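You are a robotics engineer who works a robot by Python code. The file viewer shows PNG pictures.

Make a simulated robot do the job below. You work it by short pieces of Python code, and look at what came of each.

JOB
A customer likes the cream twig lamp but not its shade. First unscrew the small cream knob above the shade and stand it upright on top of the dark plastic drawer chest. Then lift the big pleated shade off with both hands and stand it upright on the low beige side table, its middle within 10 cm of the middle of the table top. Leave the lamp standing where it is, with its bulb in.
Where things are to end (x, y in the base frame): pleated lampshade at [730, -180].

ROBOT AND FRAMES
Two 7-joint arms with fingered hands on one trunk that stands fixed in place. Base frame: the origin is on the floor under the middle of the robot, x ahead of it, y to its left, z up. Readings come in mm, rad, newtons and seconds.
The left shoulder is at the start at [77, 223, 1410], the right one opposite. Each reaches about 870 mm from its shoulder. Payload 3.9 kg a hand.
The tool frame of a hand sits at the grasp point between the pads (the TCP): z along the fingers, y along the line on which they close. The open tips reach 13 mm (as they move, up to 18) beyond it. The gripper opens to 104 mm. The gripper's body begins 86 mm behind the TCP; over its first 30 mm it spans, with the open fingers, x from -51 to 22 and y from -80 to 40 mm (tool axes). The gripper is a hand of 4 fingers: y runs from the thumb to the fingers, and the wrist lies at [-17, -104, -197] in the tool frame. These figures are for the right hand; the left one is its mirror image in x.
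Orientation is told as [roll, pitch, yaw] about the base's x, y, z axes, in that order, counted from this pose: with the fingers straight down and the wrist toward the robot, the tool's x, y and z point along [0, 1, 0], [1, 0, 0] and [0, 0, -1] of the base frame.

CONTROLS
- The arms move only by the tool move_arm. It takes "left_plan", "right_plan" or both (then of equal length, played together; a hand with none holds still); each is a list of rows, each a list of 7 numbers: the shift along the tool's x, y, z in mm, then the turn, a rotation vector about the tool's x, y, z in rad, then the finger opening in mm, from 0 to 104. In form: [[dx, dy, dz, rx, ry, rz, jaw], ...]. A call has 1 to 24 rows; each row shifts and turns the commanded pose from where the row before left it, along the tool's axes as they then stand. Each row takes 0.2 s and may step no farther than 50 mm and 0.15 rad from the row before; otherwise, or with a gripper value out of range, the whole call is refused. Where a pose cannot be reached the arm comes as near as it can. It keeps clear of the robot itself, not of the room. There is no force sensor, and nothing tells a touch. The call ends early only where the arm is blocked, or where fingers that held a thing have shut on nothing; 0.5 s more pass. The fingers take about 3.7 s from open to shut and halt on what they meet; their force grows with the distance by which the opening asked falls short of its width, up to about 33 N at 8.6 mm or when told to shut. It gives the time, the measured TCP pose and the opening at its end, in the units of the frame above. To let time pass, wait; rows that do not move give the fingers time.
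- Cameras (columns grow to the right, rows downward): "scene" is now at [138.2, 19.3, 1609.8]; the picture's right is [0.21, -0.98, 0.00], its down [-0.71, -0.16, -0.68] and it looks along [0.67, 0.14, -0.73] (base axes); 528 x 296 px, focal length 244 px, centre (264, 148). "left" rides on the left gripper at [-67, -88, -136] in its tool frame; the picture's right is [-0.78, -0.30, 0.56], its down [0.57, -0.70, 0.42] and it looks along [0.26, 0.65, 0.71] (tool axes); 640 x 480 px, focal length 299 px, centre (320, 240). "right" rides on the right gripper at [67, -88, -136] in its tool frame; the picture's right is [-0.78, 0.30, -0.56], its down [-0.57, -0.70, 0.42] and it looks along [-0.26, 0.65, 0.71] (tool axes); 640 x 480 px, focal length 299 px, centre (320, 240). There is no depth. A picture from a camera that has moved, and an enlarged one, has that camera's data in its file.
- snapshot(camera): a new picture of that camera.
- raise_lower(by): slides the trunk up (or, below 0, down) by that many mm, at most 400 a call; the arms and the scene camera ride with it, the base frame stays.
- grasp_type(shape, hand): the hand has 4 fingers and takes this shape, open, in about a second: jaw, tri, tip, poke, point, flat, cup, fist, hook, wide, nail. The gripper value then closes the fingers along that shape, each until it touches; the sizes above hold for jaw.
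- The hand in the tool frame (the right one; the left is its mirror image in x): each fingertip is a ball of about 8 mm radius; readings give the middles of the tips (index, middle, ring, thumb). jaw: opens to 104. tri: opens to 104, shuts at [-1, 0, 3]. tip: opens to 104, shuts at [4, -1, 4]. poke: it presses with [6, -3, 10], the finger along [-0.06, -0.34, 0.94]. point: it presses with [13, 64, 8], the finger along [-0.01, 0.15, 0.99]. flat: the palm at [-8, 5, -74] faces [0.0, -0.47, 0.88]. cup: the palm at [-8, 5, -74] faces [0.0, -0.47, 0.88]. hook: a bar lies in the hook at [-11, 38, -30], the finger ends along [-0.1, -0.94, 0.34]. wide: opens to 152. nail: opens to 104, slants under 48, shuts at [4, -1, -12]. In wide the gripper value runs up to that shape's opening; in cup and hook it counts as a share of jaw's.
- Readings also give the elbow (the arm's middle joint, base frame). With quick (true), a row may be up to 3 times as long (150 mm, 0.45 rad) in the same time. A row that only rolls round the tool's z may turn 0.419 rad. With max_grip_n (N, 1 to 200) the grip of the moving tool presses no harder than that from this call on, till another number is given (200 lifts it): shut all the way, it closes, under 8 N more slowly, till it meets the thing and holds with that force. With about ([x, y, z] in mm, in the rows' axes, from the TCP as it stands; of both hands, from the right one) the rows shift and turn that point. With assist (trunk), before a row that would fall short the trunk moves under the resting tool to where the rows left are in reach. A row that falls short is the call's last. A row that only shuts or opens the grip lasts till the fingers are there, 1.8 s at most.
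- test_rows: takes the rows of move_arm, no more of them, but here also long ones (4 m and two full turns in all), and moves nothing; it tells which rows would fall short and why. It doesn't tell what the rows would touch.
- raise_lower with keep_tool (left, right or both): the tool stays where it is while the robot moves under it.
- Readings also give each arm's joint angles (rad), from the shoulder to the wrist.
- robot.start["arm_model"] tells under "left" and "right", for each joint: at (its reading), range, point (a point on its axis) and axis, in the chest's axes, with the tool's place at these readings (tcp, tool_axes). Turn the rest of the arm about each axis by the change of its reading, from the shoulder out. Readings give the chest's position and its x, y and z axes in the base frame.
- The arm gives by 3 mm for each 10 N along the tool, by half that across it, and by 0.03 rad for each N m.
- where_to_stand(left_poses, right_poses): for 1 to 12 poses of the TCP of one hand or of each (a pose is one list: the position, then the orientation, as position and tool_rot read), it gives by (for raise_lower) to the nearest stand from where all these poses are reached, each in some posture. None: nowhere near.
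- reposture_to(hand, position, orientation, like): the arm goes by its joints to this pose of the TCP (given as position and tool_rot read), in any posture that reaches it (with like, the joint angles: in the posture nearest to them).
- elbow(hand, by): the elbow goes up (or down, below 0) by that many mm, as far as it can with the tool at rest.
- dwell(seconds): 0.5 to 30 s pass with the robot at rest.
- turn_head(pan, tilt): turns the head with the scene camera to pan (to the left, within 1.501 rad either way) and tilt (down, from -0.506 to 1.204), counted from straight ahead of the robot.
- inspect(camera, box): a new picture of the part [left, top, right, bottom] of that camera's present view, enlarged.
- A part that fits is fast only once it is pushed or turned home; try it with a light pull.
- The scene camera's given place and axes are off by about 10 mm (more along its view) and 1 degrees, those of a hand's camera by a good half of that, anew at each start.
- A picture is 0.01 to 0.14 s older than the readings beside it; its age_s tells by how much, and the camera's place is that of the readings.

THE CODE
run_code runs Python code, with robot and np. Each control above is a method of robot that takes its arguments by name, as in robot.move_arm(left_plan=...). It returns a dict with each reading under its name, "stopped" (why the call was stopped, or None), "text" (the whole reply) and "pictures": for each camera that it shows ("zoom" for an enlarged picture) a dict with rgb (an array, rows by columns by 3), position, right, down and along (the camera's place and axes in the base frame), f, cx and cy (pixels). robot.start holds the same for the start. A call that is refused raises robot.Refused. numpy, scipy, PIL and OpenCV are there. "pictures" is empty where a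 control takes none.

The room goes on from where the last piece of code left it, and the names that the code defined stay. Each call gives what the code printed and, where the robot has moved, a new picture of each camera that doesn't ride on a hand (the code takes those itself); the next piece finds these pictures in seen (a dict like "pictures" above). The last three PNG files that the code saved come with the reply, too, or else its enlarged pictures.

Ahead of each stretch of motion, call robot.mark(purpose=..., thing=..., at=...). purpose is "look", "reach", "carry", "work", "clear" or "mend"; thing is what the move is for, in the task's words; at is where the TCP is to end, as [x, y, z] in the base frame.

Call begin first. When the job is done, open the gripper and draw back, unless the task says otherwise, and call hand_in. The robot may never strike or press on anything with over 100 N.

Request:
begin()

```text
The code runs in /workdir/runs/start0.
t: 0.0
left_position: [449.9, 318.6, 1566.7]
left_tool_rot: [0.001, 0.0, 0.001]
left_grip_width: 103.7
left_shape: jaw
left_fingertips: [[-12.4, 58.3, 3.4], [12.1, 60.0, 4.5], [34.6, 59.4, 0.1], [0.0, -60.0, 1.2]]
left_joint angles: [0.354, 2.14, 0.422, 1.908, 2.061, -1.477, 0.611]
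left_elbow: [71.9, 461.1, 1579.1]
right_position: [562.8, -53.5, 1485.1]
right_tool_rot: [0.0, -0.001, 0.001]
right_grip_width: 103.7
right_shape: jaw
right_fingertips: [[11.3, 57.8, 2.8], [-10.4, 60.9, 3.8], [-35.1, 59.1, -0.2], [0.4, -60.4, 1.2]]
right_joint angles: [1.831, 1.012, -1.056, 1.503, -1.712, 1.625, -2.257]
right_elbow: [315.4, -356.8, 1558.3]
trunk travel left (down, up): [-861.0, 79.0]
chest position: [0.7, 0.9, 1408.5]
chest axes: [[1.0, 0.0, -0.0002], [0.0, 1.0, -0.0001], [0.0002, 0.0001, 1.0]]
head pan, tilt: [0.215, 0.82]
at 0 s; pictures: scene
```

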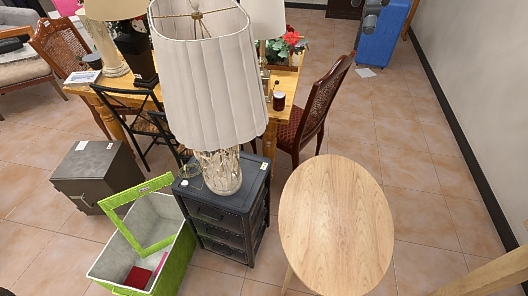

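```python
import json
print({k:(v if k not in('pictures',) else list(v.keys())) for k,v in robot.start.items()})
from PIL import Image
def show(p,name):
    Image.fromarray(np.asarray(p['rgb']).astype('uint8')).save(name)
def info(p): return {k:v for k,v in p.items() if k!='rgb'}
print(info(robot.start['pictures']['scene']))
r=robot.inspect(camera='scene',box=[130,0,290,120]); z1=r['pictures']['zoom']; print(info(z1),z1['rgb'].shape); show(z1,'a.png')
r=robot.snapshot(camera='left'); l0=r['pictures']['left']; show(l0,'b.png');print(info(l0))
r=robot.snapshot(camera='right'); r0=r['pictures']['right']; show(r0,'c.png');print(info(r0))
```

```text
{'stopped': None, 'text': 't: 0.0\nleft_position: [449.9, 318.6, 1566.7]\nleft_tool_rot: [0.001, 0.0, 0.001]\nleft_grip_width: 103.7\nleft_shape: jaw\nleft_fingertips: [[-12.4, 58.3, 3.4], [12.1, 60.0, 4.5], [34.6, 59.4, 0.1], [0.0, -60.0, 1.2]]\nleft_joint angles: [0.354, 2.14, 0.422, 1.908, 2.061, -1.477, 0.611]\nleft_elbow: [71.9, 461.1, 1579.1]\nright_position: [562.8, -53.5, 1485.1]\nright_tool_rot: [0.0, -0.001, 0.001]\nright_grip_width: 103.7\nright_shape: jaw\nright_fingertips: [[11.3, 57.8, 2.8], [-10.4, 60.9, 3.8], [-35.1, 59.1, -0.2], [0.4, -60.4, 1.2]]\nright_joint angles: [1.831, 1.012, -1.056, 1.503, -1.712, 1.625, -2.257]\nright_elbow: [315.4, -356.8, 1558.3]\ntrunk travel left (down, up): [-861.0, 79.0]\nchest position: [0.7, 0.9, 1408.5]\nchest axes: [[1.0, 0.0, -0.0002], [0.0, 1.0, -0.0001], [0.0002, 0.0001, 1.0]]\nhead pan, tilt: [0.215, 0.82]', 't': 0.0, 'left_position': [449.9, 318.6, 1566.7], 'left_tool_rot': [0.001, 0.0, 0.001], 'left_grip_width': 103.7, 'left_shape': 'jaw', 'left_fingertips': [[-12.4, 58.3, 3.4], [12.1, 60.0, 4.5], [34.6, 59.4, 0.1], [0.0, -60.0, 1.2]], 'left_joint angles': [0.354, 2.14,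 0.422, 1.908, 2.061, -1.477, 0.611], 'left_elbow': [71.9, 461.1, 1579.1], 'right_position': [562.8, -53.5, 1485.1], 'right_tool_rot': [0.0, -0.001, 0.001], 'right_grip_width': 103.7, 'right_shape': 'jaw', 'right_fingertips': [[11.3, 57.8, 2.8], [-10.4, 60.9, 3.8], [-35.1, 59.1, -0.2], [0.4, -60.4, 1.2]], 'right_joint angles': [1.831, 1.012, -1.056, 1.503, -1.712, 1.625, -2.257], 'right_elbow': [315.4, -356.8, 1558.3], 'trunk travel left (down, up)': [-861.0, 79.0], 'chest position': [0.7, 0.9, 1408.5], 'chest axes': [[1.0, 0.0, -0.0002], [0.0, 1.0, -0.0001], [0.0002, 0.0001, 1.0]], 'head pan, tilt': [0.215, 0.82], 'pictures': ['scene', 'right', 'left'], 'arm_model': {'left': {'at': [0.35413, 2.1396, 0.42307, 1.90764, 2.06088, -1.47725, 0.61017], 'range': [[-1.15192, 2.96706], [-0.40143, 2.56563], [-2.56563, 2.56563], [0.03491, 2.51327], [-2.86234, 2.86234], [-2.00713, 2.00713], [-3.00197, 3.00197]], 'point': [[69.8, 153.4, 0.1], [76.9, 222.6, 1.3], [68.9, 296.1, 46.7], [71.6, 458.4, 171.2], [153.3, 417.0, 237.5], [345.5, 335.4, 355.2], [378.6, 335.4, 311.3]], 'axis': [[0.0001, -0.9553, -0.2956], [0.9379, -0.1025, 0.3314], [0.0922, -0.8474, -0.523], [0.6901, 0.433, -0.5799], [-0.708, 0.5702, -0.4167], [-0.4573, -0.8198, -0.3447], [-0.6019, 0.0, 0.7986]], 'slides': [False, False, False, False, False, False, False], 'tcp': [450.0, 318.5, 158.7], 'tool_axes': [[-0.0003, 1.0, -0.0003], [1.0, 0.0003, 0.0001], [0.0001, -0.0003, -1.0]]}, 'right': {'at': [1.83172, 1.01177, -1.05662, 1.50186, -1.71252, 1.62508, -2.25654], 'range': [[-1.15192, 2.96706], [-0.40143, 2.56563], [-2.56563, 2.56563], [0.03491, 2.51327], [-2.86234, 2.86234], [-2.00713, 2.00713], [-3.00197, 3.00197]], 'point': [[69.8, -153.6, 0.1], [89.6, -215.5, 24.8], [153.0, -264.7, 57.7], [313.7, -355.1, 146.5], [386.1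, -289.3, 203.2], [457.4, -71.2, 273.0], [490.5, -71.2, 229.0]], 'axis': [[-0.0001, -0.9554, 0.2954], [0.2581, -0.2854, -0.923], [0.7315, -0.5664, 0.3797], [-0.5351, -0.1316, 0.8345], [0.472, 0.7726, 0.4246], [-0.618, 0.6334, -0.4656], [0.6022, 0.0006, -0.7984]], 'slides': [False, False, False, False, False, False, False], 'tcp': [561.9, -54.3, 76.5], 'tool_axes': [[-0.0002, 1.0, 0.0006], [1.0, 0.0002, 0.0004], [0.0004, 0.0006, -1.0]]}}}
{'position': array([ 138.2,   19.3, 1609.8]), 'right': array([ 0.2122, -0.9772,  0.    ]), 'down': array([-0.715 , -0.1553, -0.6817]), 'along': array([ 0.6662,  0.1447, -0.7316]), 'f': 244.2, 'cx': 264.0, 'cy': 148.0, 'age_s': 0.042}
{'position': array([ 138.2,   19.3, 1609.8]), 'right': array([ 0.2122, -0.9772,  0.    ]), 'down': array([-0.715 , -0.1553, -0.6817]), 'along': array([ 0.6662,  0.1447, -0.7316]), 'f': 602.2, 'cx': 397.2, 'cy': 365.1, 'age_s': 0.042} (296, 528, 3)
{'position': array([ 363. ,  251.6, 1702.9]), 'right': array([-0.2956, -0.777 , -0.5557]), 'down': array([-0.7023,  0.5711, -0.4249]), 'along': array([ 0.6476,  0.2646, -0.7146]), 'f': 299.1, 'cx': 320.0, 'cy': 240.0, 'age_s': 0.045}
{'position': array([ 473.3,   12.9, 1622.4]), 'right': array([ 0.2966, -0.7763,  0.5563]), 'down': array([-0.7018, -0.5721, -0.4243]), 'along': array([ 0.6476, -0.2645, -0.7146]), 'f': 299.1, 'cx': 320.0, 'cy': 240.0, 'age_s': 0.042}
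at 0 s; pictures: a.png, b.png, c.png
```

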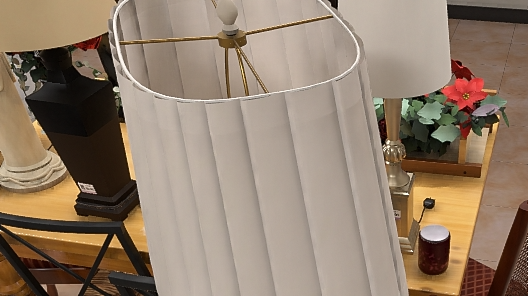

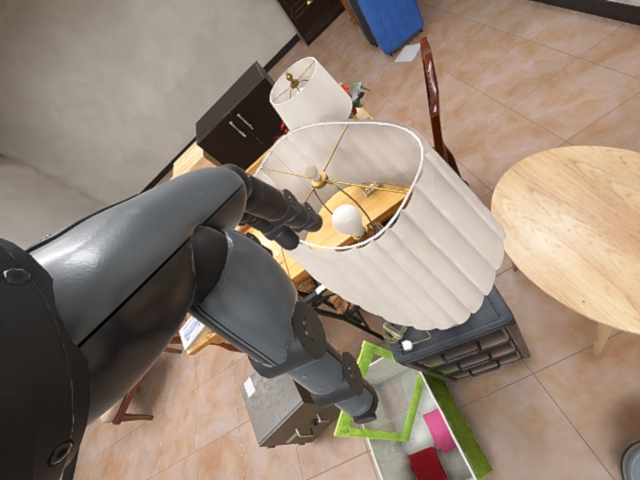

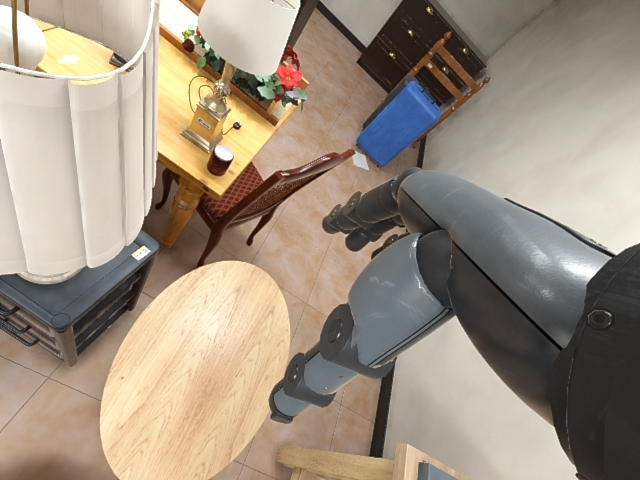

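```python
def zoom(cam,box,name=None):
    p=robot.inspect(camera=cam,box=[int(b) for b in box])['pictures']['zoom']
    if name: show(p,name)
    return p
def ray(p,u,v):
    d=np.array(p['along'])+np.array(p['right'])*(u-p['cx'])/p['f']+np.array(p['down'])*(v-p['cy'])/p['f']
    return np.array(p['position'],float),d/np.linalg.norm(d)
def proj(p,X):
    X=np.asarray(X,float)-np.array(p['position'])
    z=X@np.array(p['along'])
    return np.stack([p['cx']+p['f']*(X@np.array(p['right']))/z,p['cy']+p['f']*(X@np.array(p['down']))/z],-1)
def tri(*obs):
    A=np.zeros((3,3));b=np.zeros(3);R=[]
    for p,u,v in obs:
        o,d=ray(p,u,v);M=np.eye(3)-np.outer(d,d);A+=M;b+=M@o;R.append((o,M))
    X=np.linalg.solve(A,b)
    return X.round(1),[round(float(np.linalg.norm(M@(X-o))),1) for o,M in R]
def onz(p,u,v,z):
    o,d=ray(p,u,v);return (o+d*(z-o[2])/d[2]).round(1)
s0=robot.start['pictures']['scene']
zl=zoom('left',[280,140,387,220],'a.png');print(info(zl))
zs=zoom('scene',[154,0,242,50],'b.png');print(info(zs))
zc=zoom('scene',[160,135,285,225],'c.png');print(info(zc))
```

```text
{'position': array([ 363. ,  251.6, 1702.9]), 'right': array([-0.2956, -0.777 , -0.5557]), 'down': array([-0.7023,  0.5711, -0.4249]), 'along': array([ 0.6476,  0.2646, -0.7146]), 'f': 1789.1, 'cx': 239.3, 'cy': 598.9, 'age_s': 0.045}
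{'position': array([ 138.2,   19.3, 1609.8]), 'right': array([ 0.2122, -0.9772,  0.    ]), 'down': array([-0.715 , -0.1553, -0.6817]), 'along': array([ 0.6662,  0.1447, -0.7316]), 'f': 1445.4, 'cx': 654.7, 'cy': 876.2, 'age_s': 0.042}
{'position': array([ 138.2,   19.3, 1609.8]), 'right': array([ 0.2122, -0.9772,  0.    ]), 'down': array([-0.715 , -0.1553, -0.6817]), 'along': array([ 0.6662,  0.1447, -0.7316]), 'f': 803.0, 'cx': 400.5, 'cy': 42.8, 'age_s': 0.042}
at 0 s; pictures: a.png, b.png, c.png
```

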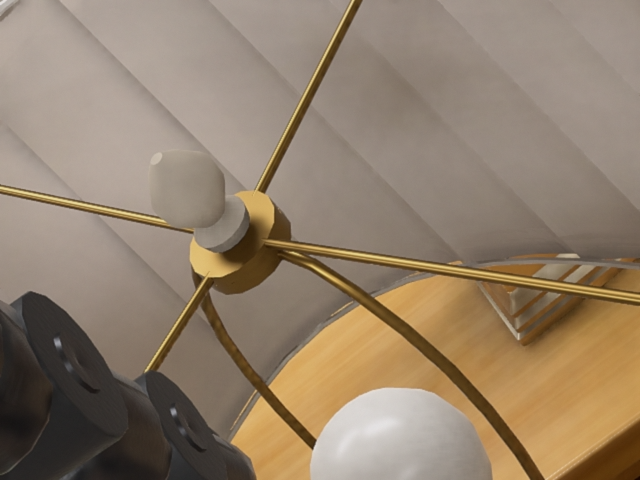

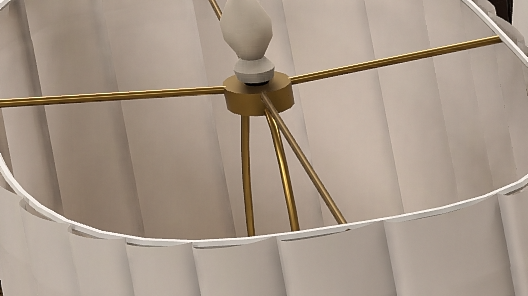

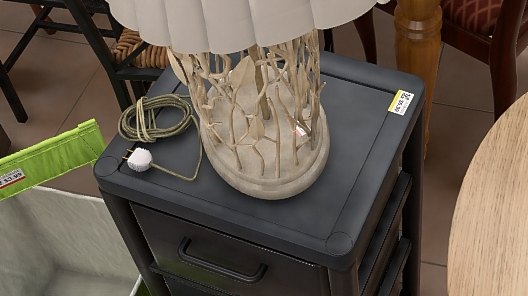

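```python
print('hub',tri((zl,233,234),(zs,257,83)))
print('knob widest',tri((zl,187,190),(zs,247,27)))
zl2=zoom('left',[240,110,520,340],'a.png');print(info(zl2))
zl3=zoom('left',[370,270,540,390],'b.png');print(info(zl3))
zr3=zoom('right',[0,215,200,365],'c.png');print(info(zr3))
```

```text
hub (array([ 759.4,  328. , 1388.5]), [1.1, 1.1])
knob widest (array([ 760.2,  328.5, 1409.7]), [0.8, 0.8])
{'position': array([ 363. ,  251.6, 1702.9]), 'right': array([-0.2956, -0.777 , -0.5557]), 'down': array([-0.7023,  0.5711, -0.4249]), 'along': array([ 0.6476,  0.2646, -0.7146]), 'f': 624.3, 'cx': 194.8, 'cy': 271.3, 'age_s': 0.045}
{'position': array([ 363. ,  251.6, 1702.9]), 'right': array([-0.2956, -0.777 , -0.5557]), 'down': array([-0.7023,  0.5711, -0.4249]), 'along': array([ 0.6476,  0.2646, -0.7146]), 'f': 1126.1, 'cx': -188.2, 'cy': -98.8, 'age_s': 0.045}
{'position': array([ 473.3,   12.9, 1622.4]), 'right': array([ 0.2966, -0.7763,  0.5563]), 'down': array([-0.7018, -0.5721, -0.4243]), 'along': array([ 0.6476, -0.2645, -0.7146]), 'f': 957.2, 'cx': 1024.0, 'cy': 80.0, 'age_s': 0.042}
at 0 s; pictures: a.png, b.png, c.png
```

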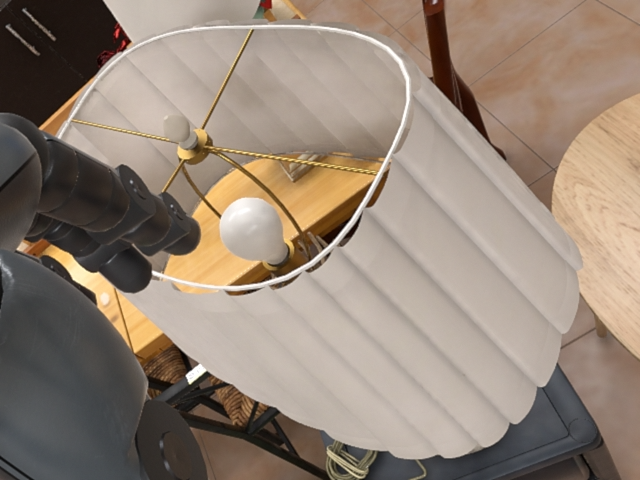

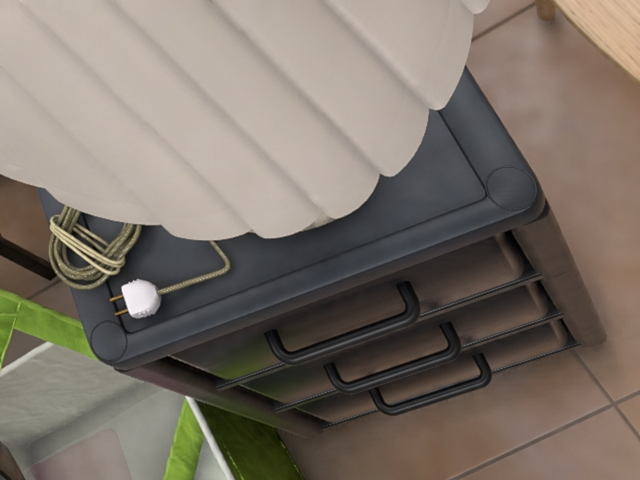

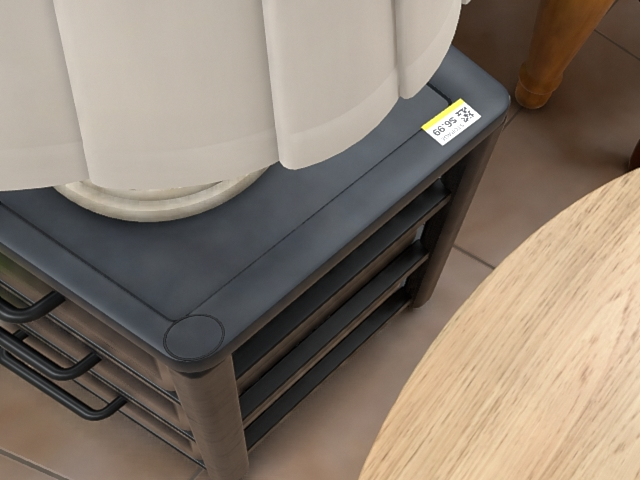

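```python
print('NR',tri((zc,339,243),(zl3,511,187),(zr3,194,337)))
print('NR',tri((zc,339,243),(zl3,511,187)),tri((zc,339,243),(zr3,194,337)),tri((zl3,511,187),(zr3,194,337)))
print('NL',tri((zc,107,165),(zl3,108,340)))
print('label',tri((zc,401,102),(zr3,451,121)))
print('plug',tri((zc,140,159),(zl3,141,298)))
for z in (1380,1385,1390):
  print('spokes',z,[onz(zl2,u,v,z) for u,v in[(73,122),(253,29),(379,173)]],[onz(z1,u,v,z) for u,v in[(120,42),(333,17),(268,93)]])
print(tri((zl2,73,122),(z1,120,42)),tri((zl2,379,173),(z1,333,17)))
zt=zoom('scene',[250,140,430,296],'a.png');print(info(zt))
zr4=zoom('right',[0,0,240,300],'b.png');print(info(zr4))
zs2=zoom('scene',[120,0,300,170],'c.png');print(info(zs2))
```

```text
NR (array([608.7, 192.9, 712.9]), [6.4, 4.5, 5.6])
NR (array([598.1, 193.1, 734.7]), [2.6, 2.6]) (array([616.2, 198. , 695.5]), [4.6, 4.6]) (array([611.4, 190.3, 703.3]), [3.7, 3.7])
NL (array([641.3, 518.9, 735.6]), [1.2, 1.2])
label (array([857.2, 170.5, 693.1]), [4.3, 4.3])
plug (array([654.4, 475.7, 744.6]), [2.0, 2.0])
spokes 1380 [array([ 921.8,  430.5, 1380. ]), array([ 842.2,  235.8, 1380. ]), array([ 629.9,  229.9, 1380. ])] [array([ 736.3,  445.1, 1380. ]), array([ 857.7,  249.9, 1380. ]), array([ 650.2,  249.6, 1380. ])]
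spokes 1385 [array([ 913.2,  427.8, 1385. ]), array([ 834.8,  236. , 1385. ]), array([ 625.8,  230.2, 1385. ])] [array([ 723.3,  435.8, 1385. ]), array([ 842.1,  244.8, 1385. ]), array([ 639.1,  244.6, 1385. ])]
spokes 1390 [array([ 904.5,  425. , 1390. ]), array([ 827.3,  236.3, 1390. ]), array([ 621.7,  230.6, 1390. ])] [array([ 710.2,  426.5, 1390. ]), array([ 826.4,  239.8, 1390. ]), array([ 627.9,  239.6, 1390. ])]
(array([ 727.1,  397.6, 1435.2]), [53.8, 53.8]) (array([ 603. ,  203. , 1443.2]), [36.0, 36.0])
{'position': array([ 138.2,   19.3, 1609.8]), 'right': array([ 0.2122, -0.9772,  0.    ]), 'down': array([-0.715 , -0.1553, -0.6817]), 'along': array([ 0.6662,  0.1447, -0.7316]), 'f': 463.3, 'cx': 119.8, 'cy': 15.2, 'age_s': 0.042}
{'position': array([ 473.3,   12.9, 1622.4]), 'right': array([ 0.2966, -0.7763,  0.5563]), 'down': array([-0.7018, -0.5721, -0.4243]), 'along': array([ 0.6476, -0.2645, -0.7146]), 'f': 478.6, 'cx': 512.0, 'cy': 384.0, 'age_s': 0.042}
{'position': array([ 138.2,   19.3, 1609.8]), 'right': array([ 0.2122, -0.9772,  0.    ]), 'down': array([-0.715 , -0.1553, -0.6817]), 'along': array([ 0.6662,  0.1447, -0.7316]), 'f': 425.1, 'cx': 358.0, 'cy': 257.7, 'age_s': 0.042}
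at 0 s; pictures: a.png, b.png, c.png
```

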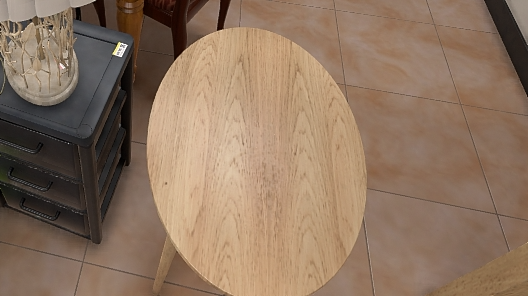

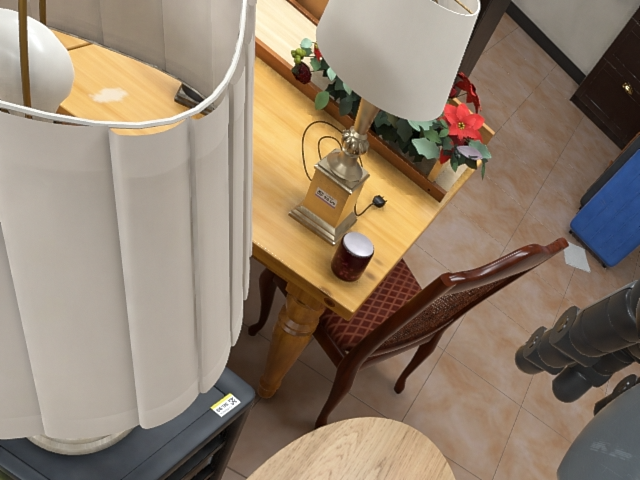

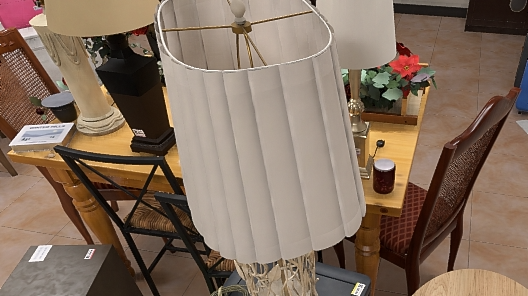

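```python
import cv2,time
from scipy.spatial.transform import Rotation as Rot
from scipy.optimize import least_squares
SZ={'scene':(528,296),'left':(640,480),'right':(640,480)}
def mosaic(cam,n=2):
    W,H=SZ[cam];img=np.zeros((H*n,W*n,3),np.uint8)
    for i in range(n):
        for j in range(n):
            p=zoom(cam,[j*W//n,i*H//n,(j+1)*W//n,(i+1)*H//n])
            img[i*H:(i+1)*H,j*W:(j+1)*W]=p['rgb']
            if i==0 and j==0: q=dict(p)
            else:
                assert abs(p['cx']+j*W-q['cx'])<0.6 and abs(p['cy']+i*H-q['cy'])<0.6,(info(p),info(q))
    q['rgb']=img;q['cam']=cam
    return q
t=time.time()
V=[]
V.append(mosaic('scene',4));V.append(mosaic('left',2));V.append(mosaic('right',2))
print(time.time()-t,[info(v) for v in V])
show(V[0],'a.png');show(V[1],'b.png');show(V[2],'c.png')
```

```text
14.98744535446167 [{'position': array([ 138.2,   19.3, 1609.8]), 'right': array([ 0.2122, -0.9772,  0.    ]), 'down': array([-0.715 , -0.1553, -0.6817]), 'along': array([ 0.6662,  0.1447, -0.7316]), 'f': 976.6, 'cx': 1056.0, 'cy': 592.0, 'age_s': 0.042, 'cam': 'scene'}, {'position': array([ 363. ,  251.6, 1702.9]), 'right': array([-0.2956, -0.777 , -0.5557]), 'down': array([-0.7023,  0.5711, -0.4249]), 'along': array([ 0.6476,  0.2646, -0.7146]), 'f': 598.2, 'cx': 640.0, 'cy': 480.0, 'age_s': 0.045, 'cam': 'left'}, {'position': array([ 473.3,   12.9, 1622.4]), 'right': array([ 0.2966, -0.7763,  0.5563]), 'down': array([-0.7018, -0.5721, -0.4243]), 'along': array([ 0.6476, -0.2645, -0.7146]), 'f': 598.2, 'cx': 640.0, 'cy': 480.0, 'age_s': 0.042, 'cam': 'right'}]
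at 0 s; pictures: b.png, c.png
```

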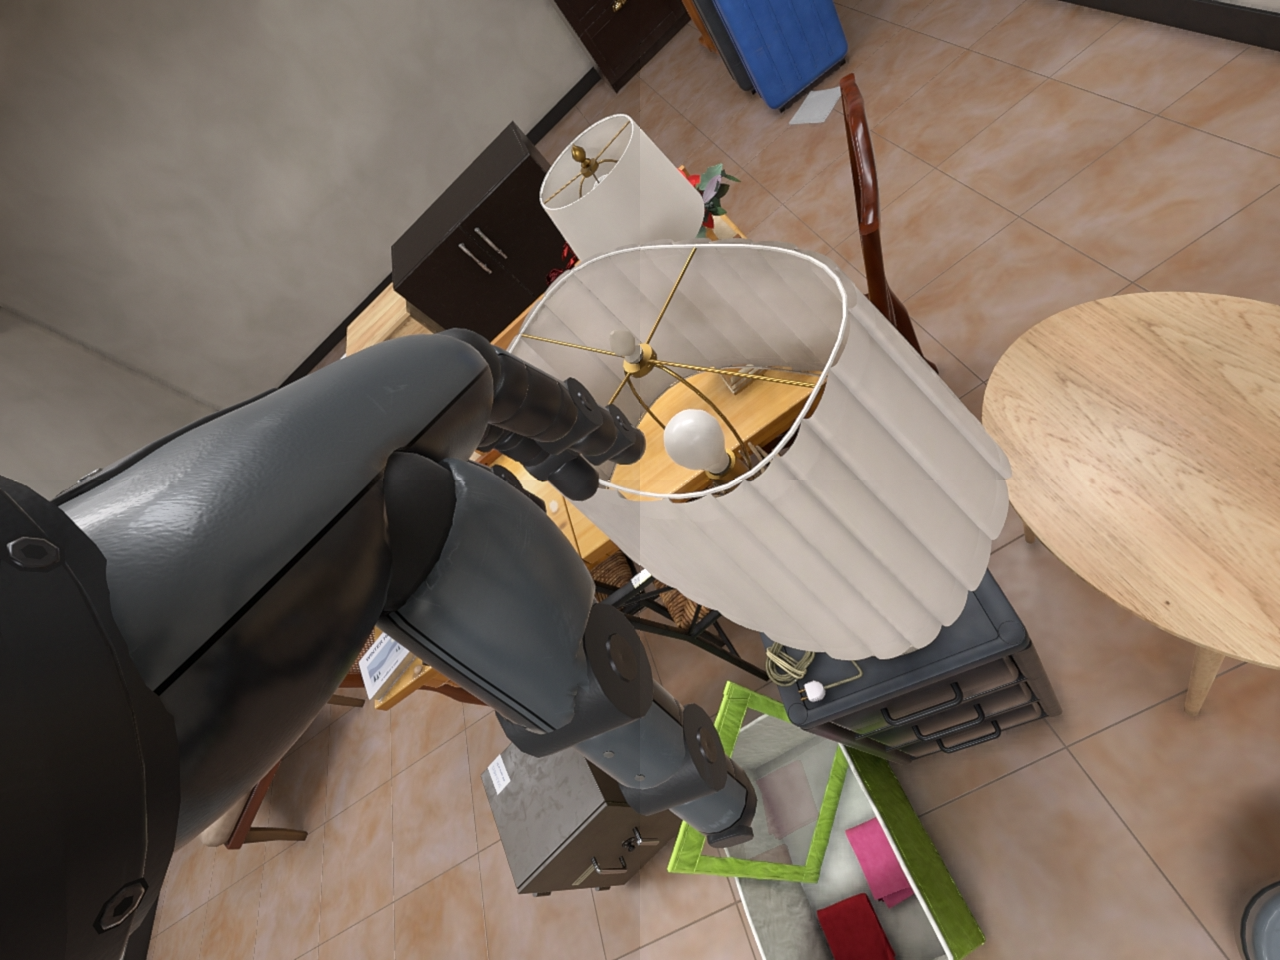

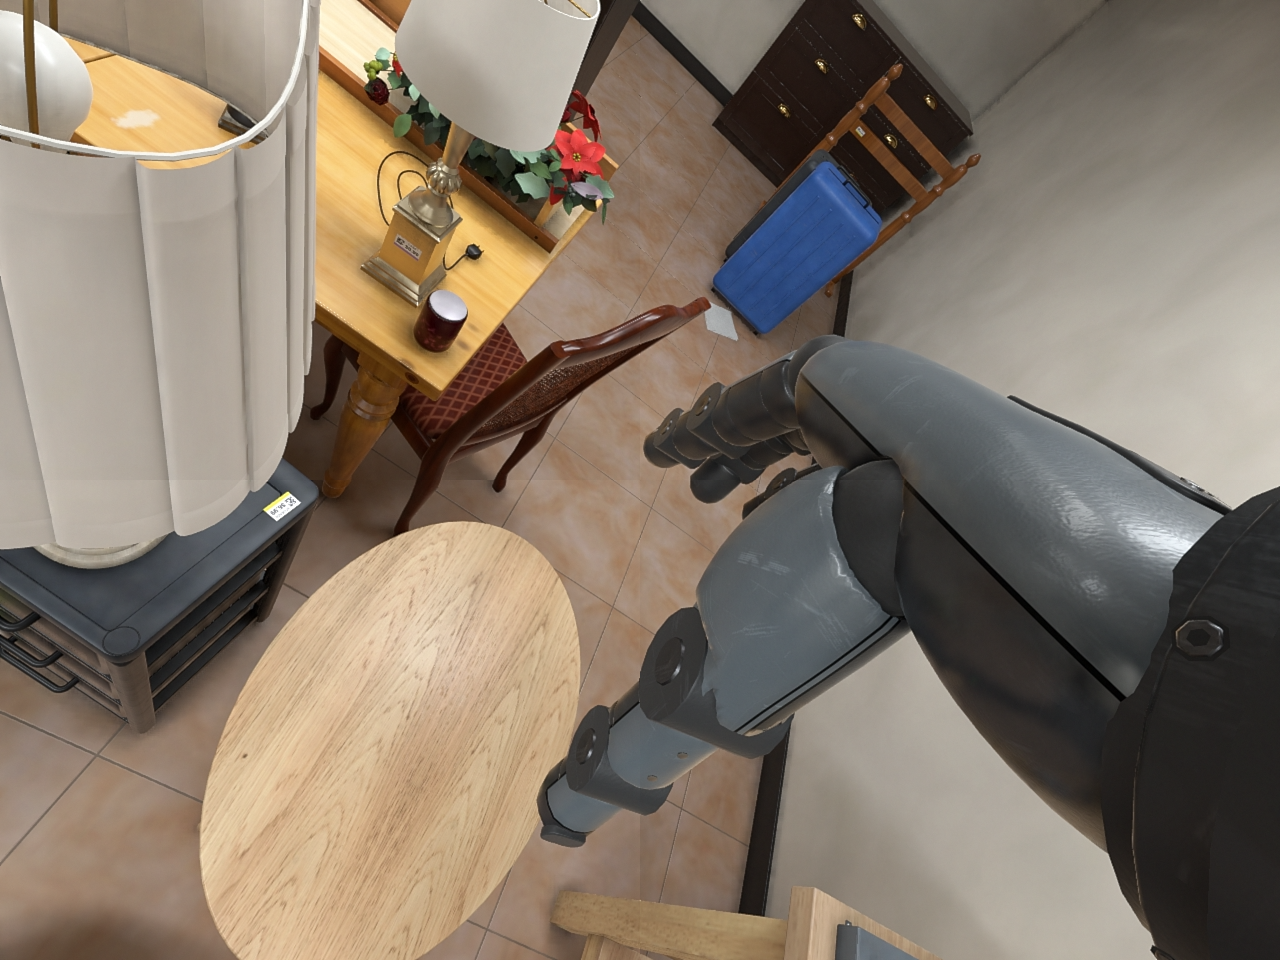

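```python
sift=cv2.SIFT_create(nfeatures=12000,contrastThreshold=0.015)
def feats(v):
    if 'kp' not in v:
        g=cv2.cvtColor(v['rgb'],cv2.COLOR_RGB2GRAY)
        g=cv2.createCLAHE(2.0,(8,8)).apply(g)
        k,d=sift.detectAndCompute(g,None)
        d=np.sqrt(d/(d.sum(1,keepdims=True)+1e-9))
        v['kp']=np.array([x.pt for x in k])+0.25;v['de']=d.astype(np.float32)
    return v['kp'],v['de']
def camR(v):
    R=np.stack([v['right'],v['down'],v['along']],1).astype(float)
    U,_,W=np.linalg.svd(R);return U@W
CAL={'scene':np.zeros(6),'left':np.zeros(6),'right':np.zeros(6)}
def pose(v,cal=None,cam=None):
    c=(cal or CAL)[cam or v['cam']];R=camR(v)
    return np.array(v['position'])+R@c[:3],R@Rot.from_rotvec(c[3:]).as_matrix()
def fix(v,cam=None):
    o,R=pose(v,None,cam);q=dict(v);q.update(position=o,right=R[:,0],down=R[:,1],along=R[:,2]);return q
def rays(v,uv,cal=None):
    o,R=pose(v,cal);d=np.c_[(uv[:,0]-v['cx'])/v['f'],(uv[:,1]-v['cy'])/v['f'],np.ones(len(uv))]@R.T
    return o,d/np.linalg.norm(d,axis=1,keepdims=True)
def pair(a,ua,b,ub,cal=None):
    o1,d1=rays(a,ua,cal);o2,d2=rays(b,ub,cal);w=o2-o1
    c=(d1*d2).sum(1);t1=(d1@w-c*(d2@w))/(1-c*c+1e-12);t2=(c*(d1@w)-d2@w)/(1-c*c+1e-12)
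    X=(o1+d1*t1[:,None]+o2+d2*t2[:,None])/2
    wn=w/np.linalg.norm(w);n1=np.cross(wn,d1);n2=np.cross(wn,d2)
    e=(n1*d2).sum(1)/np.sqrt((n1**2).sum(1)+(n2**2).sum(1))
    return X,e,t1,t2
def match(a,b,tol=0.03,ratio=0.78):
    ka,da=feats(a);kb,db=feats(b)
    m=cv2.BFMatcher().knnMatch(da,db,k=2)
    g=[(x.queryIdx,x.trainIdx) for x,y in m if x.distance<ratio*y.distance]
    if not g: return np.zeros((0,2)),np.zeros((0,2))
    g=np.array(g);ua,ub=ka[g[:,0]],kb[g[:,1]]
    X,e,t1,t2=pair(a,ua,b,ub)
    ok=(abs(e)<tol)&(t1>150)&(t2>150)&(X[:,2]>-600)&(t1<5000)
    return ua[ok],ub[ok]
MT={}
for i in range(3):
    for j in range(i):
        MT[(j,i)]=match(V[j],V[i]);X,e,_,_=pair(V[j],MT[(j,i)][0],V[i],MT[(j,i)][1])
        print(j,i,len(e),np.median(e),np.histogram(X[:,2],bins=np.arange(-300,1500,100))[0])
```

```text
0 1 455 -0.0013375527625457849 [  0   0   1 173  82   4  10  14  28 135   6   0   0   0   0   0   1]
0 2 577 -0.005272761539314966 [  0  10  57   5   8   4  13  59  40 330  22  12  14   1   0   0   0]
1 2 225 0.003957368241958185 [  0   1   7  40   5   3   1   3   0 161   0   0   3   0   0   1   0]
at 0 s; pictures: none, as the robot has not moved
```

```python
CN=['scene','left','right']
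SIG=np.r_[[7,7,10],[.012]*3,[4,4,6],[.007]*3,[4,4,6],[.007]*3]
def unpack(x): return {n:x[6*i:6*i+6] for i,n in enumerate(CN)}
def solve(masks,x0,fs=1.0):
    def res(x):
        cal=unpack(x);out=[x[:18]/SIG*1.0]
        for k,(ua,ub) in MT.items():
            if len(ua)==0: continue
            a,b=V[k[0]],V[k[1]]
            X,e,t1,t2=pair(a,ua,b,ub,cal)
            rr=[e/0.0007]
            if k in masks:
                base=np.linalg.norm(np.array(a['position'])-b['position'])
                for m,z,dist in ((masks[k][0],0,1900),(masks[k][1],x[18],1200)):
                    rr.append((X[m,2]-z)/(0.0015*dist**2/base))
            rr=np.concatenate(rr)
            out.append(0.5*np.sign(rr)*fs*np.sqrt(np.log1p((rr/fs)**2)))
        return np.concatenate(out)
    s=least_squares(res,x0,x_scale=np.r_[SIG,10])
    return s
s=solve({},np.r_[np.zeros(18),600],5);s=solve({},s.x,1.5);CAL.update(unpack(s.x));print(CAL)
for k,(ua,ub) in MT.items():
    X,e,_,_=pair(V[k[0]],ua,V[k[1]],ub)
    tb=(np.hypot(X[:,0]-730,X[:,1]+180)<250)&(abs(X[:,2]-600)<150)
    print(k,np.median(abs(e)),np.percentile(X[abs(X[:,2])<200,2],[10,25,50,75,90]),np.percentile(X[tb,2],[10,50,90]))
def mk(tol=35):
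    masks={}
    for k,(ua,ub) in MT.items():
        if len(ua)==0: continue
        X,e,_,_=pair(V[k[0]],ua,V[k[1]],ub)
        tb=(np.hypot(X[:,0]-730,X[:,1]+180)<300)&(abs(X[:,2]-600)<100)&(abs(e)<.003)
        fl=(abs(X[:,2])<200)&(abs(e)<.003)
        if fl.sum(): fl&=abs(X[:,2]-np.median(X[fl,2]))<tol
        masks[k]=(fl,tb)
    return masks
ms=mk();s=solve(ms,s.x,5);s=solve(ms,s.x,1.5);CAL.update(unpack(s.x));print(CAL,s.x[18])
print(np.sqrt(np.diag(np.linalg.inv(s.jac.T@s.jac))).round(4))
for k,(ua,ub) in MT.items():
    X,e,_,_=pair(V[k[0]],ua,V[k[1]],ub)
    print(k,np.median(abs(e)),np.percentile(X[ms[k][0],2],[10,25,50,75,90]),np.percentile(X[ms[k][1],2],[10,50,90]))
S=lambda p:fix(p,'scene');L=lambda p:fix(p,'left');Rr=lambda p:fix(p,'right')
print('hub',tri((L(zl),233,234),(S(zs),257,83)))
print('knob widest',tri((L(zl),187,190),(S(zs),247,27)))
print('NR',tri((S(zc),339,243),(L(zl3),511,187),(Rr(zr3),194,337)))
print('NL',tri((S(zc),107,165),(L(zl3),108,340)))
print('label',tri((S(zc),401,102),(Rr(zr3),451,121)))
```

```text
{'scene': array([ 7.12073709e+00,  2.09697593e+00, -3.12433335e+00, -1.55255391e-03,
        1.09223692e-03, -1.99256150e-03]), 'left': array([ 0.63666718, -0.01031034, -0.07118489,  0.00332877, -0.0041269 ,
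        0.00418606]), 'right': array([-1.90243137e+00, -2.24746891e+00, -1.67588120e+00, -3.95981898e-03,
        3.94909075e-04, -3.30853205e-03])}
(0, 1) 0.00021825684724965033 [-32.8520978  -23.28065892 -15.4355295   -7.32130493   5.41541161] [609.54696855 612.69296313 615.50247236]
(0, 2) 0.0001499841381997281 [-30.2556525  -21.93984627 -11.44449421  -1.85123074  38.66448547] [609.84939455 613.53546331 616.83509076]
(1, 2) 0.0002694897660969968 [-53.62164657 -25.38011028 -10.75123447   3.57618749  47.29371904] [610.06739916 612.63139315 615.21170112]
{'scene': array([ 7.12191597e+00,  2.36196729e+00, -1.47493273e+00,  3.60516289e-03,
       -6.62425550e-04, -3.28026522e-04]), 'left': array([ 0.82073553, -0.35507144, -0.36913723,  0.00568519, -0.00859635,
        0.00504408]), 'right': array([-2.35318553e+00, -2.20913107e+00, -1.86707022e+00,  4.63267053e-04,
        7.11442144e-04, -8.76701306e-05])} 617.3412043982014
[2.9698e+00 2.6147e+00 3.9925e+00 2.3000e-03 3.6000e-03 3.6000e-03
 2.8967e+00 2.7246e+00 3.7534e+00 3.2000e-03 3.1000e-03 3.7000e-03
 2.8921e+00 2.7529e+00 3.5024e+00 3.2000e-03 3.1000e-03 3.7000e-03
 2.9004e+00]
(0, 1) 0.0002240298167374216 [-12.31635311  -5.41520407  -0.75625735   5.24170959  12.42183103] [615.09696493 617.4130676  619.80058195]
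(0, 2) 0.00014638116769636114 [-13.94358544  -7.32519632  -0.07661031   8.83748099  20.89309591] [614.51015638 617.20265115 620.56818432]
(1, 2) 0.0002571748551843009 [-11.79554805  -4.70243423   2.01537585  11.08999842  22.03373995] [614.47493659 617.38471032 619.51578531]
hub (array([ 773.2,  329.5, 1384.5]), [0.1, 0.1])
knob widest (array([ 773.9,  329.9, 1406.3]), [0.3, 0.3])
NR (array([615.6, 195.1, 702.6]), [0.2, 0.3, 0.1])
NL (array([662.1, 534.2, 701.8]), [0.4, 0.4])
label (array([854.1, 167.7, 702.1]), [0.2, 0.2])
at 0 s; pictures: none, as the robot has not moved
```

```python
def ortho(v,z,xr,yr,s=1.5):
    xs=np.arange(xr[1],xr[0],-1/s);ys=np.arange(yr[1],yr[0],-1/s)
    Y,X=np.meshgrid(ys,xs);uv=proj(v,np.stack([X,Y,np.full_like(X,z)],-1)).astype(np.float32)-0.5
    im=cv2.remap(np.asarray(v['rgb']),uv[...,0],uv[...,1],cv2.INTER_LINEAR)
    return im
def grid(im,xr,yr,s,st=50):
    im=im.copy()
    for x in range(int(np.ceil(xr[0]/st)*st),xr[1],st):
        r=int((xr[1]-x)*s);im[r:r+1,::4]=(0,255,255);cv2.putText(im,str(x),(2,r-2),0,0.4,(255,0,0),1)
    for y in range(int(np.ceil(yr[0]/st)*st),yr[1],st):
        c=int((yr[1]-y)*s);im[::4,c:c+1]=(0,255,255);cv2.putText(im,str(y),(c+2,12),0,0.4,(255,0,0),1)
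    return im
print(tri((L(zl2),253,29),(S(z1),333,17)))
xr,yr=(580,980),(130,530)
ims=[ortho(fix(v),1388,xr,yr,2) for v in V]
Image.fromarray(grid((ims[0]*.33+ims[1]*.4+ims[2]*.27).astype('uint8'),xr,yr,2)).save('a.png')
xr,yr=(560,960),(100,580)
Image.fromarray(grid(ortho(fix(V[0]),702,xr,yr,2),xr,yr,2)).save('b.png')
xr,yr=(350,1150),(-520,200)
Image.fromarray(grid(ortho(fix(V[0]),617,xr,yr,1),xr,yr,1,100)).save('c.png')
```

```text
(array([ 836.3,  236.2, 1388.9]), [0.2, 0.2])
at 0 s; pictures: a.png, b.png, c.png
```

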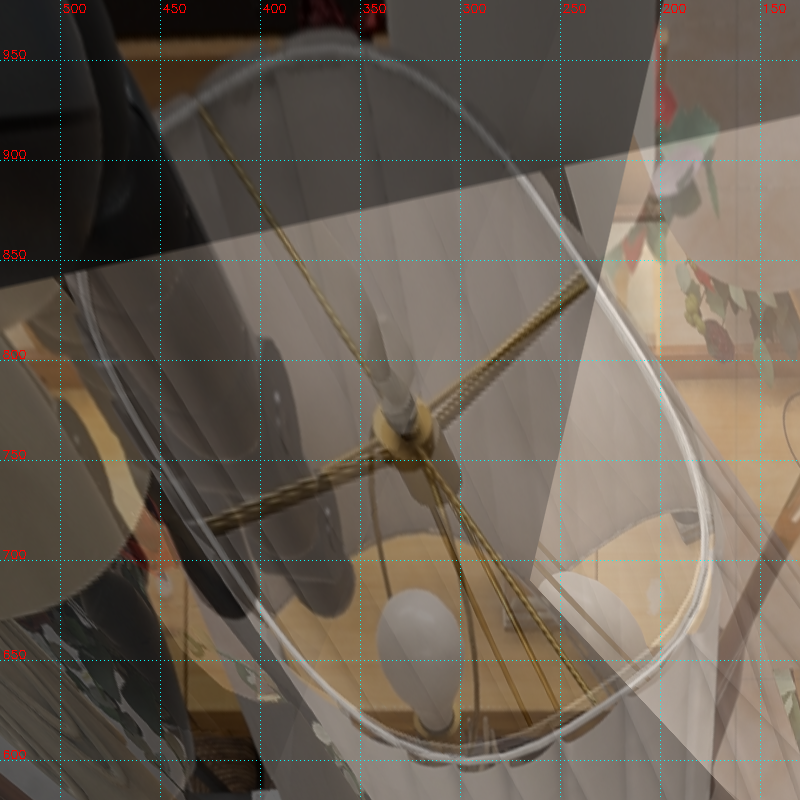

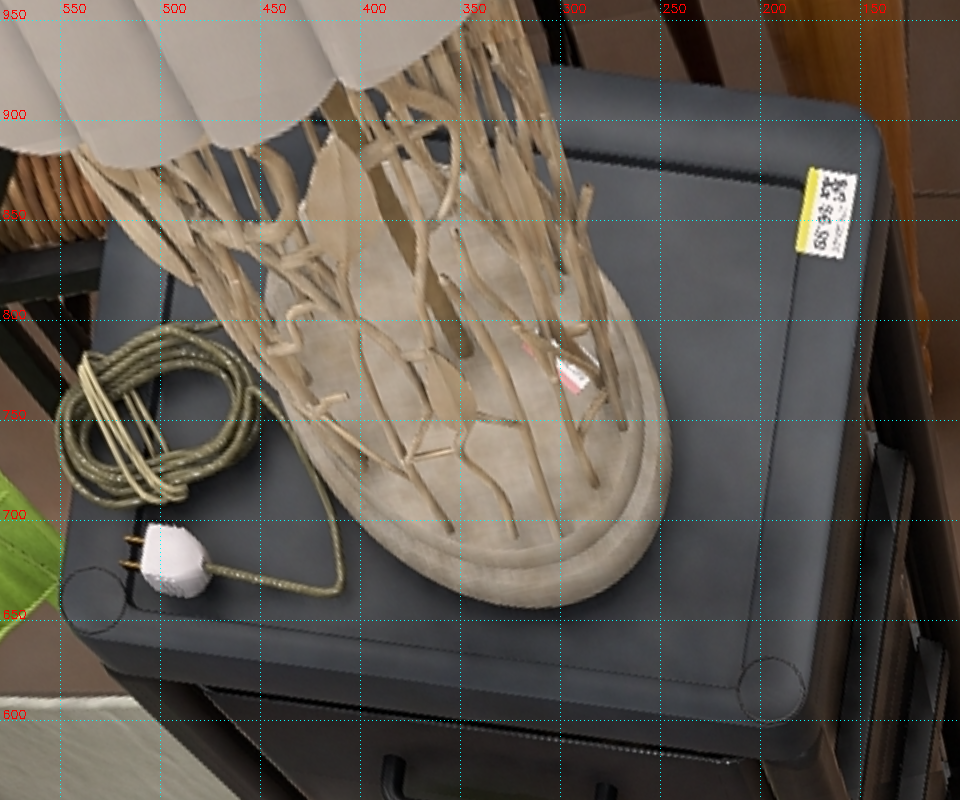

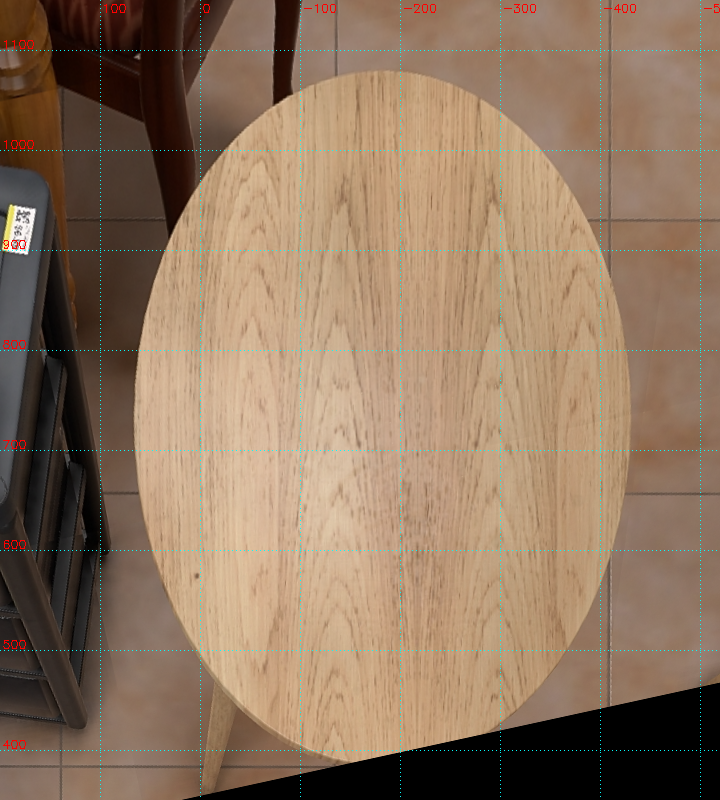

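```python
F=[fix(v) for v in V]
# pleat lower ends seen by the right camera; search their height against the other cameras
zs3=zoom('scene',[155,95,280,165],'a.png');print(info(zs3))
for uv in [(53,545),(175,530),(248,490),(290,430)]:
    print(uv)
    for z in (1020,1040,1060,1080):
        X=onz(F[2],*uv,z);print('  ',X,proj(F[1],X).round(),proj(S(zs3),X).round())
xr,yr=(520,1020),(80,580)
ims=[ortho(v,1040,xr,yr,1) for v in F]
Image.fromarray(np.hstack([grid(i,xr,yr,1) for i in ims])).save('b.png')
```

```text
{'position': array([ 138.2,   19.3, 1609.8]), 'right': array([ 0.2122, -0.9772,  0.    ]), 'down': array([-0.715 , -0.1553, -0.6817]), 'along': array([ 0.6662,  0.1447, -0.7316]), 'f': 1031.3, 'cx': 460.4, 'cy': 224.0, 'age_s': 0.042}
(53, 545)
   [ 602.9  217.2 1020. ] [963. 579.] [325. 277.]
   [ 598.5  210.5 1040. ] [968. 573.] [329. 265.]
   [ 594.2  203.9 1060. ] [973. 566.] [334. 253.]
   [ 589.9  197.2 1080. ] [979. 559.] [338. 240.]
(175, 530)
   [ 656.3  164.8 1020. ] [975. 514.] [410. 236.]
   [ 650.2  159.9 1040. ] [980. 508.] [414. 225.]
   [ 644.1  155.  1060. ] [985. 502.] [417. 214.]
   [ 638.1  150.  1080. ] [991. 496.] [421. 201.]
(248, 490)
   [ 718.7  146.6 1020. ] [954. 465.] [451. 185.]
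   [ 710.6  142.3 1040. ] [959. 460.] [454. 174.]
   [ 702.4  138.  1060. ] [964. 454.] [457. 164.]
   [ 694.3  133.7 1080. ] [969. 448.] [460. 153.]
(290, 430)
   [ 793.5  158.9 1020. ] [906. 430.] [456. 123.]
   [ 782.9  154.2 1040. ] [911. 425.] [459. 114.]
   [ 772.2  149.5 1060. ] [916. 420.] [461. 104.]
   [ 761.6  144.8 1080. ] [921. 415.] [464.  94.]
at 0 s; pictures: a.png, b.png
```

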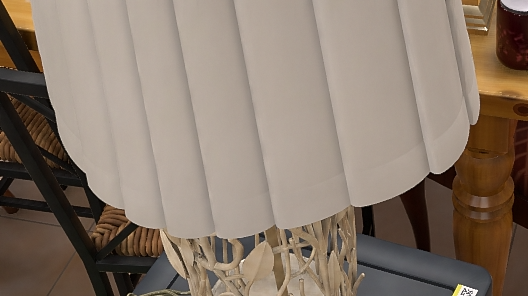

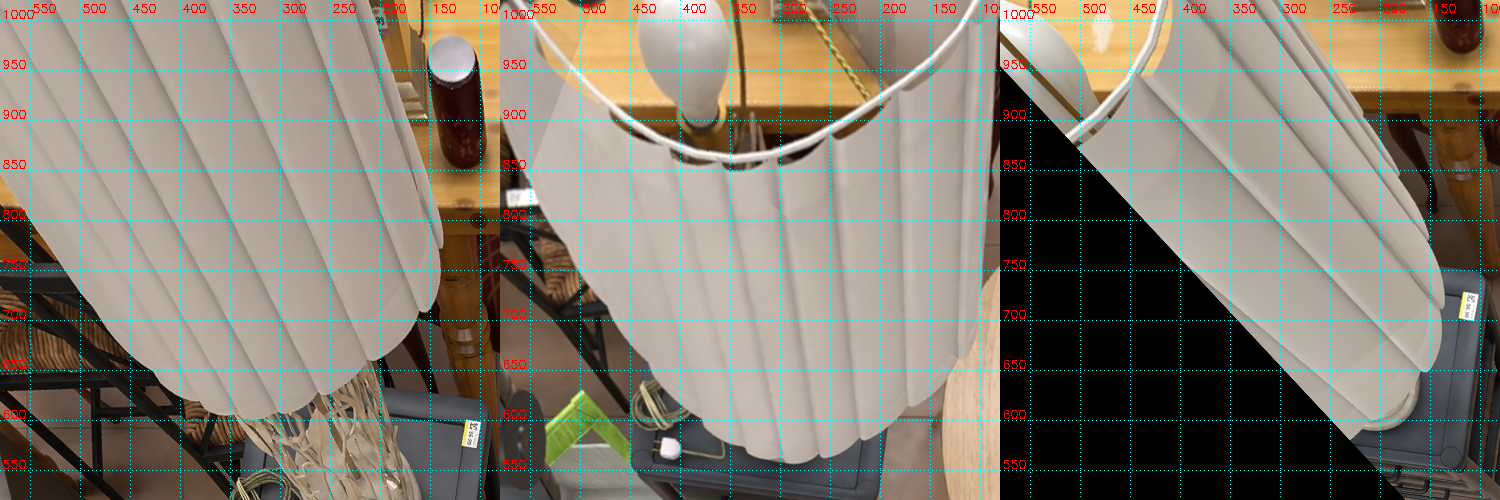

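```python
print(tri((F[2],53,545),(S(zs3),350,206),(F[1],992,540)),tri((F[2],175,530),(S(zs3),430,172)))
C0=np.array([774.,330.]);A0=np.radians(34)
def sup(a,b,z,n=2.7,N=120,C=None,A=None):
    C=C0 if C is None else C;A=A0 if A is None else A
    t=np.linspace(0,2*np.pi,N,endpoint=False);c,s=np.cos(t),np.sin(t)
    r=(abs(c/a)**n+abs(s/b)**n)**(-1/n)
    return np.c_[C[0]+r*np.cos(t+A),C[1]+r*np.sin(t+A),np.full(N,z)]
def loc(X):
    d=np.asarray(X)[...,:2]-C0;return np.stack([d[...,0]*np.cos(A0)+d[...,1]*np.sin(A0),-d[...,0]*np.sin(A0)+d[...,1]*np.cos(A0)],-1).round(1)
def over(v,pts,box=None,col=(255,0,0)):
    im=np.ascontiguousarray(v['rgb']).copy()
    for u in proj(v,pts):
        if np.all(abs(u)<5000): cv2.circle(im,(int(u[0]),int(u[1])),1,col,-1)
    return im if box is None else im[box[1]:box[3],box[0]:box[2]]
pts=np.r_[sup(175,114,1388),sup(212,148,1128)]
Image.fromarray(over(F[0],pts,[520,0,1200,680])).save('a.png')
Image.fromarray(over(F[1],pts,[450,200,1060,700])).save('b.png')
xr,yr=(520,1020),(80,580)
ims=[ortho(v,1128,xr,yr,1) for v in F]
Image.fromarray(np.hstack([grid(i,xr,yr,1) for i in ims])).save('c.png')
```

```text
(array([ 580.9,  182.2, 1126. ]), [0.9, 0.3, 1.1]) (array([ 624.6,  139.2, 1124.2]), [0.0, 0.0])
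at 0 s; pictures: a.png, b.png, c.png
```

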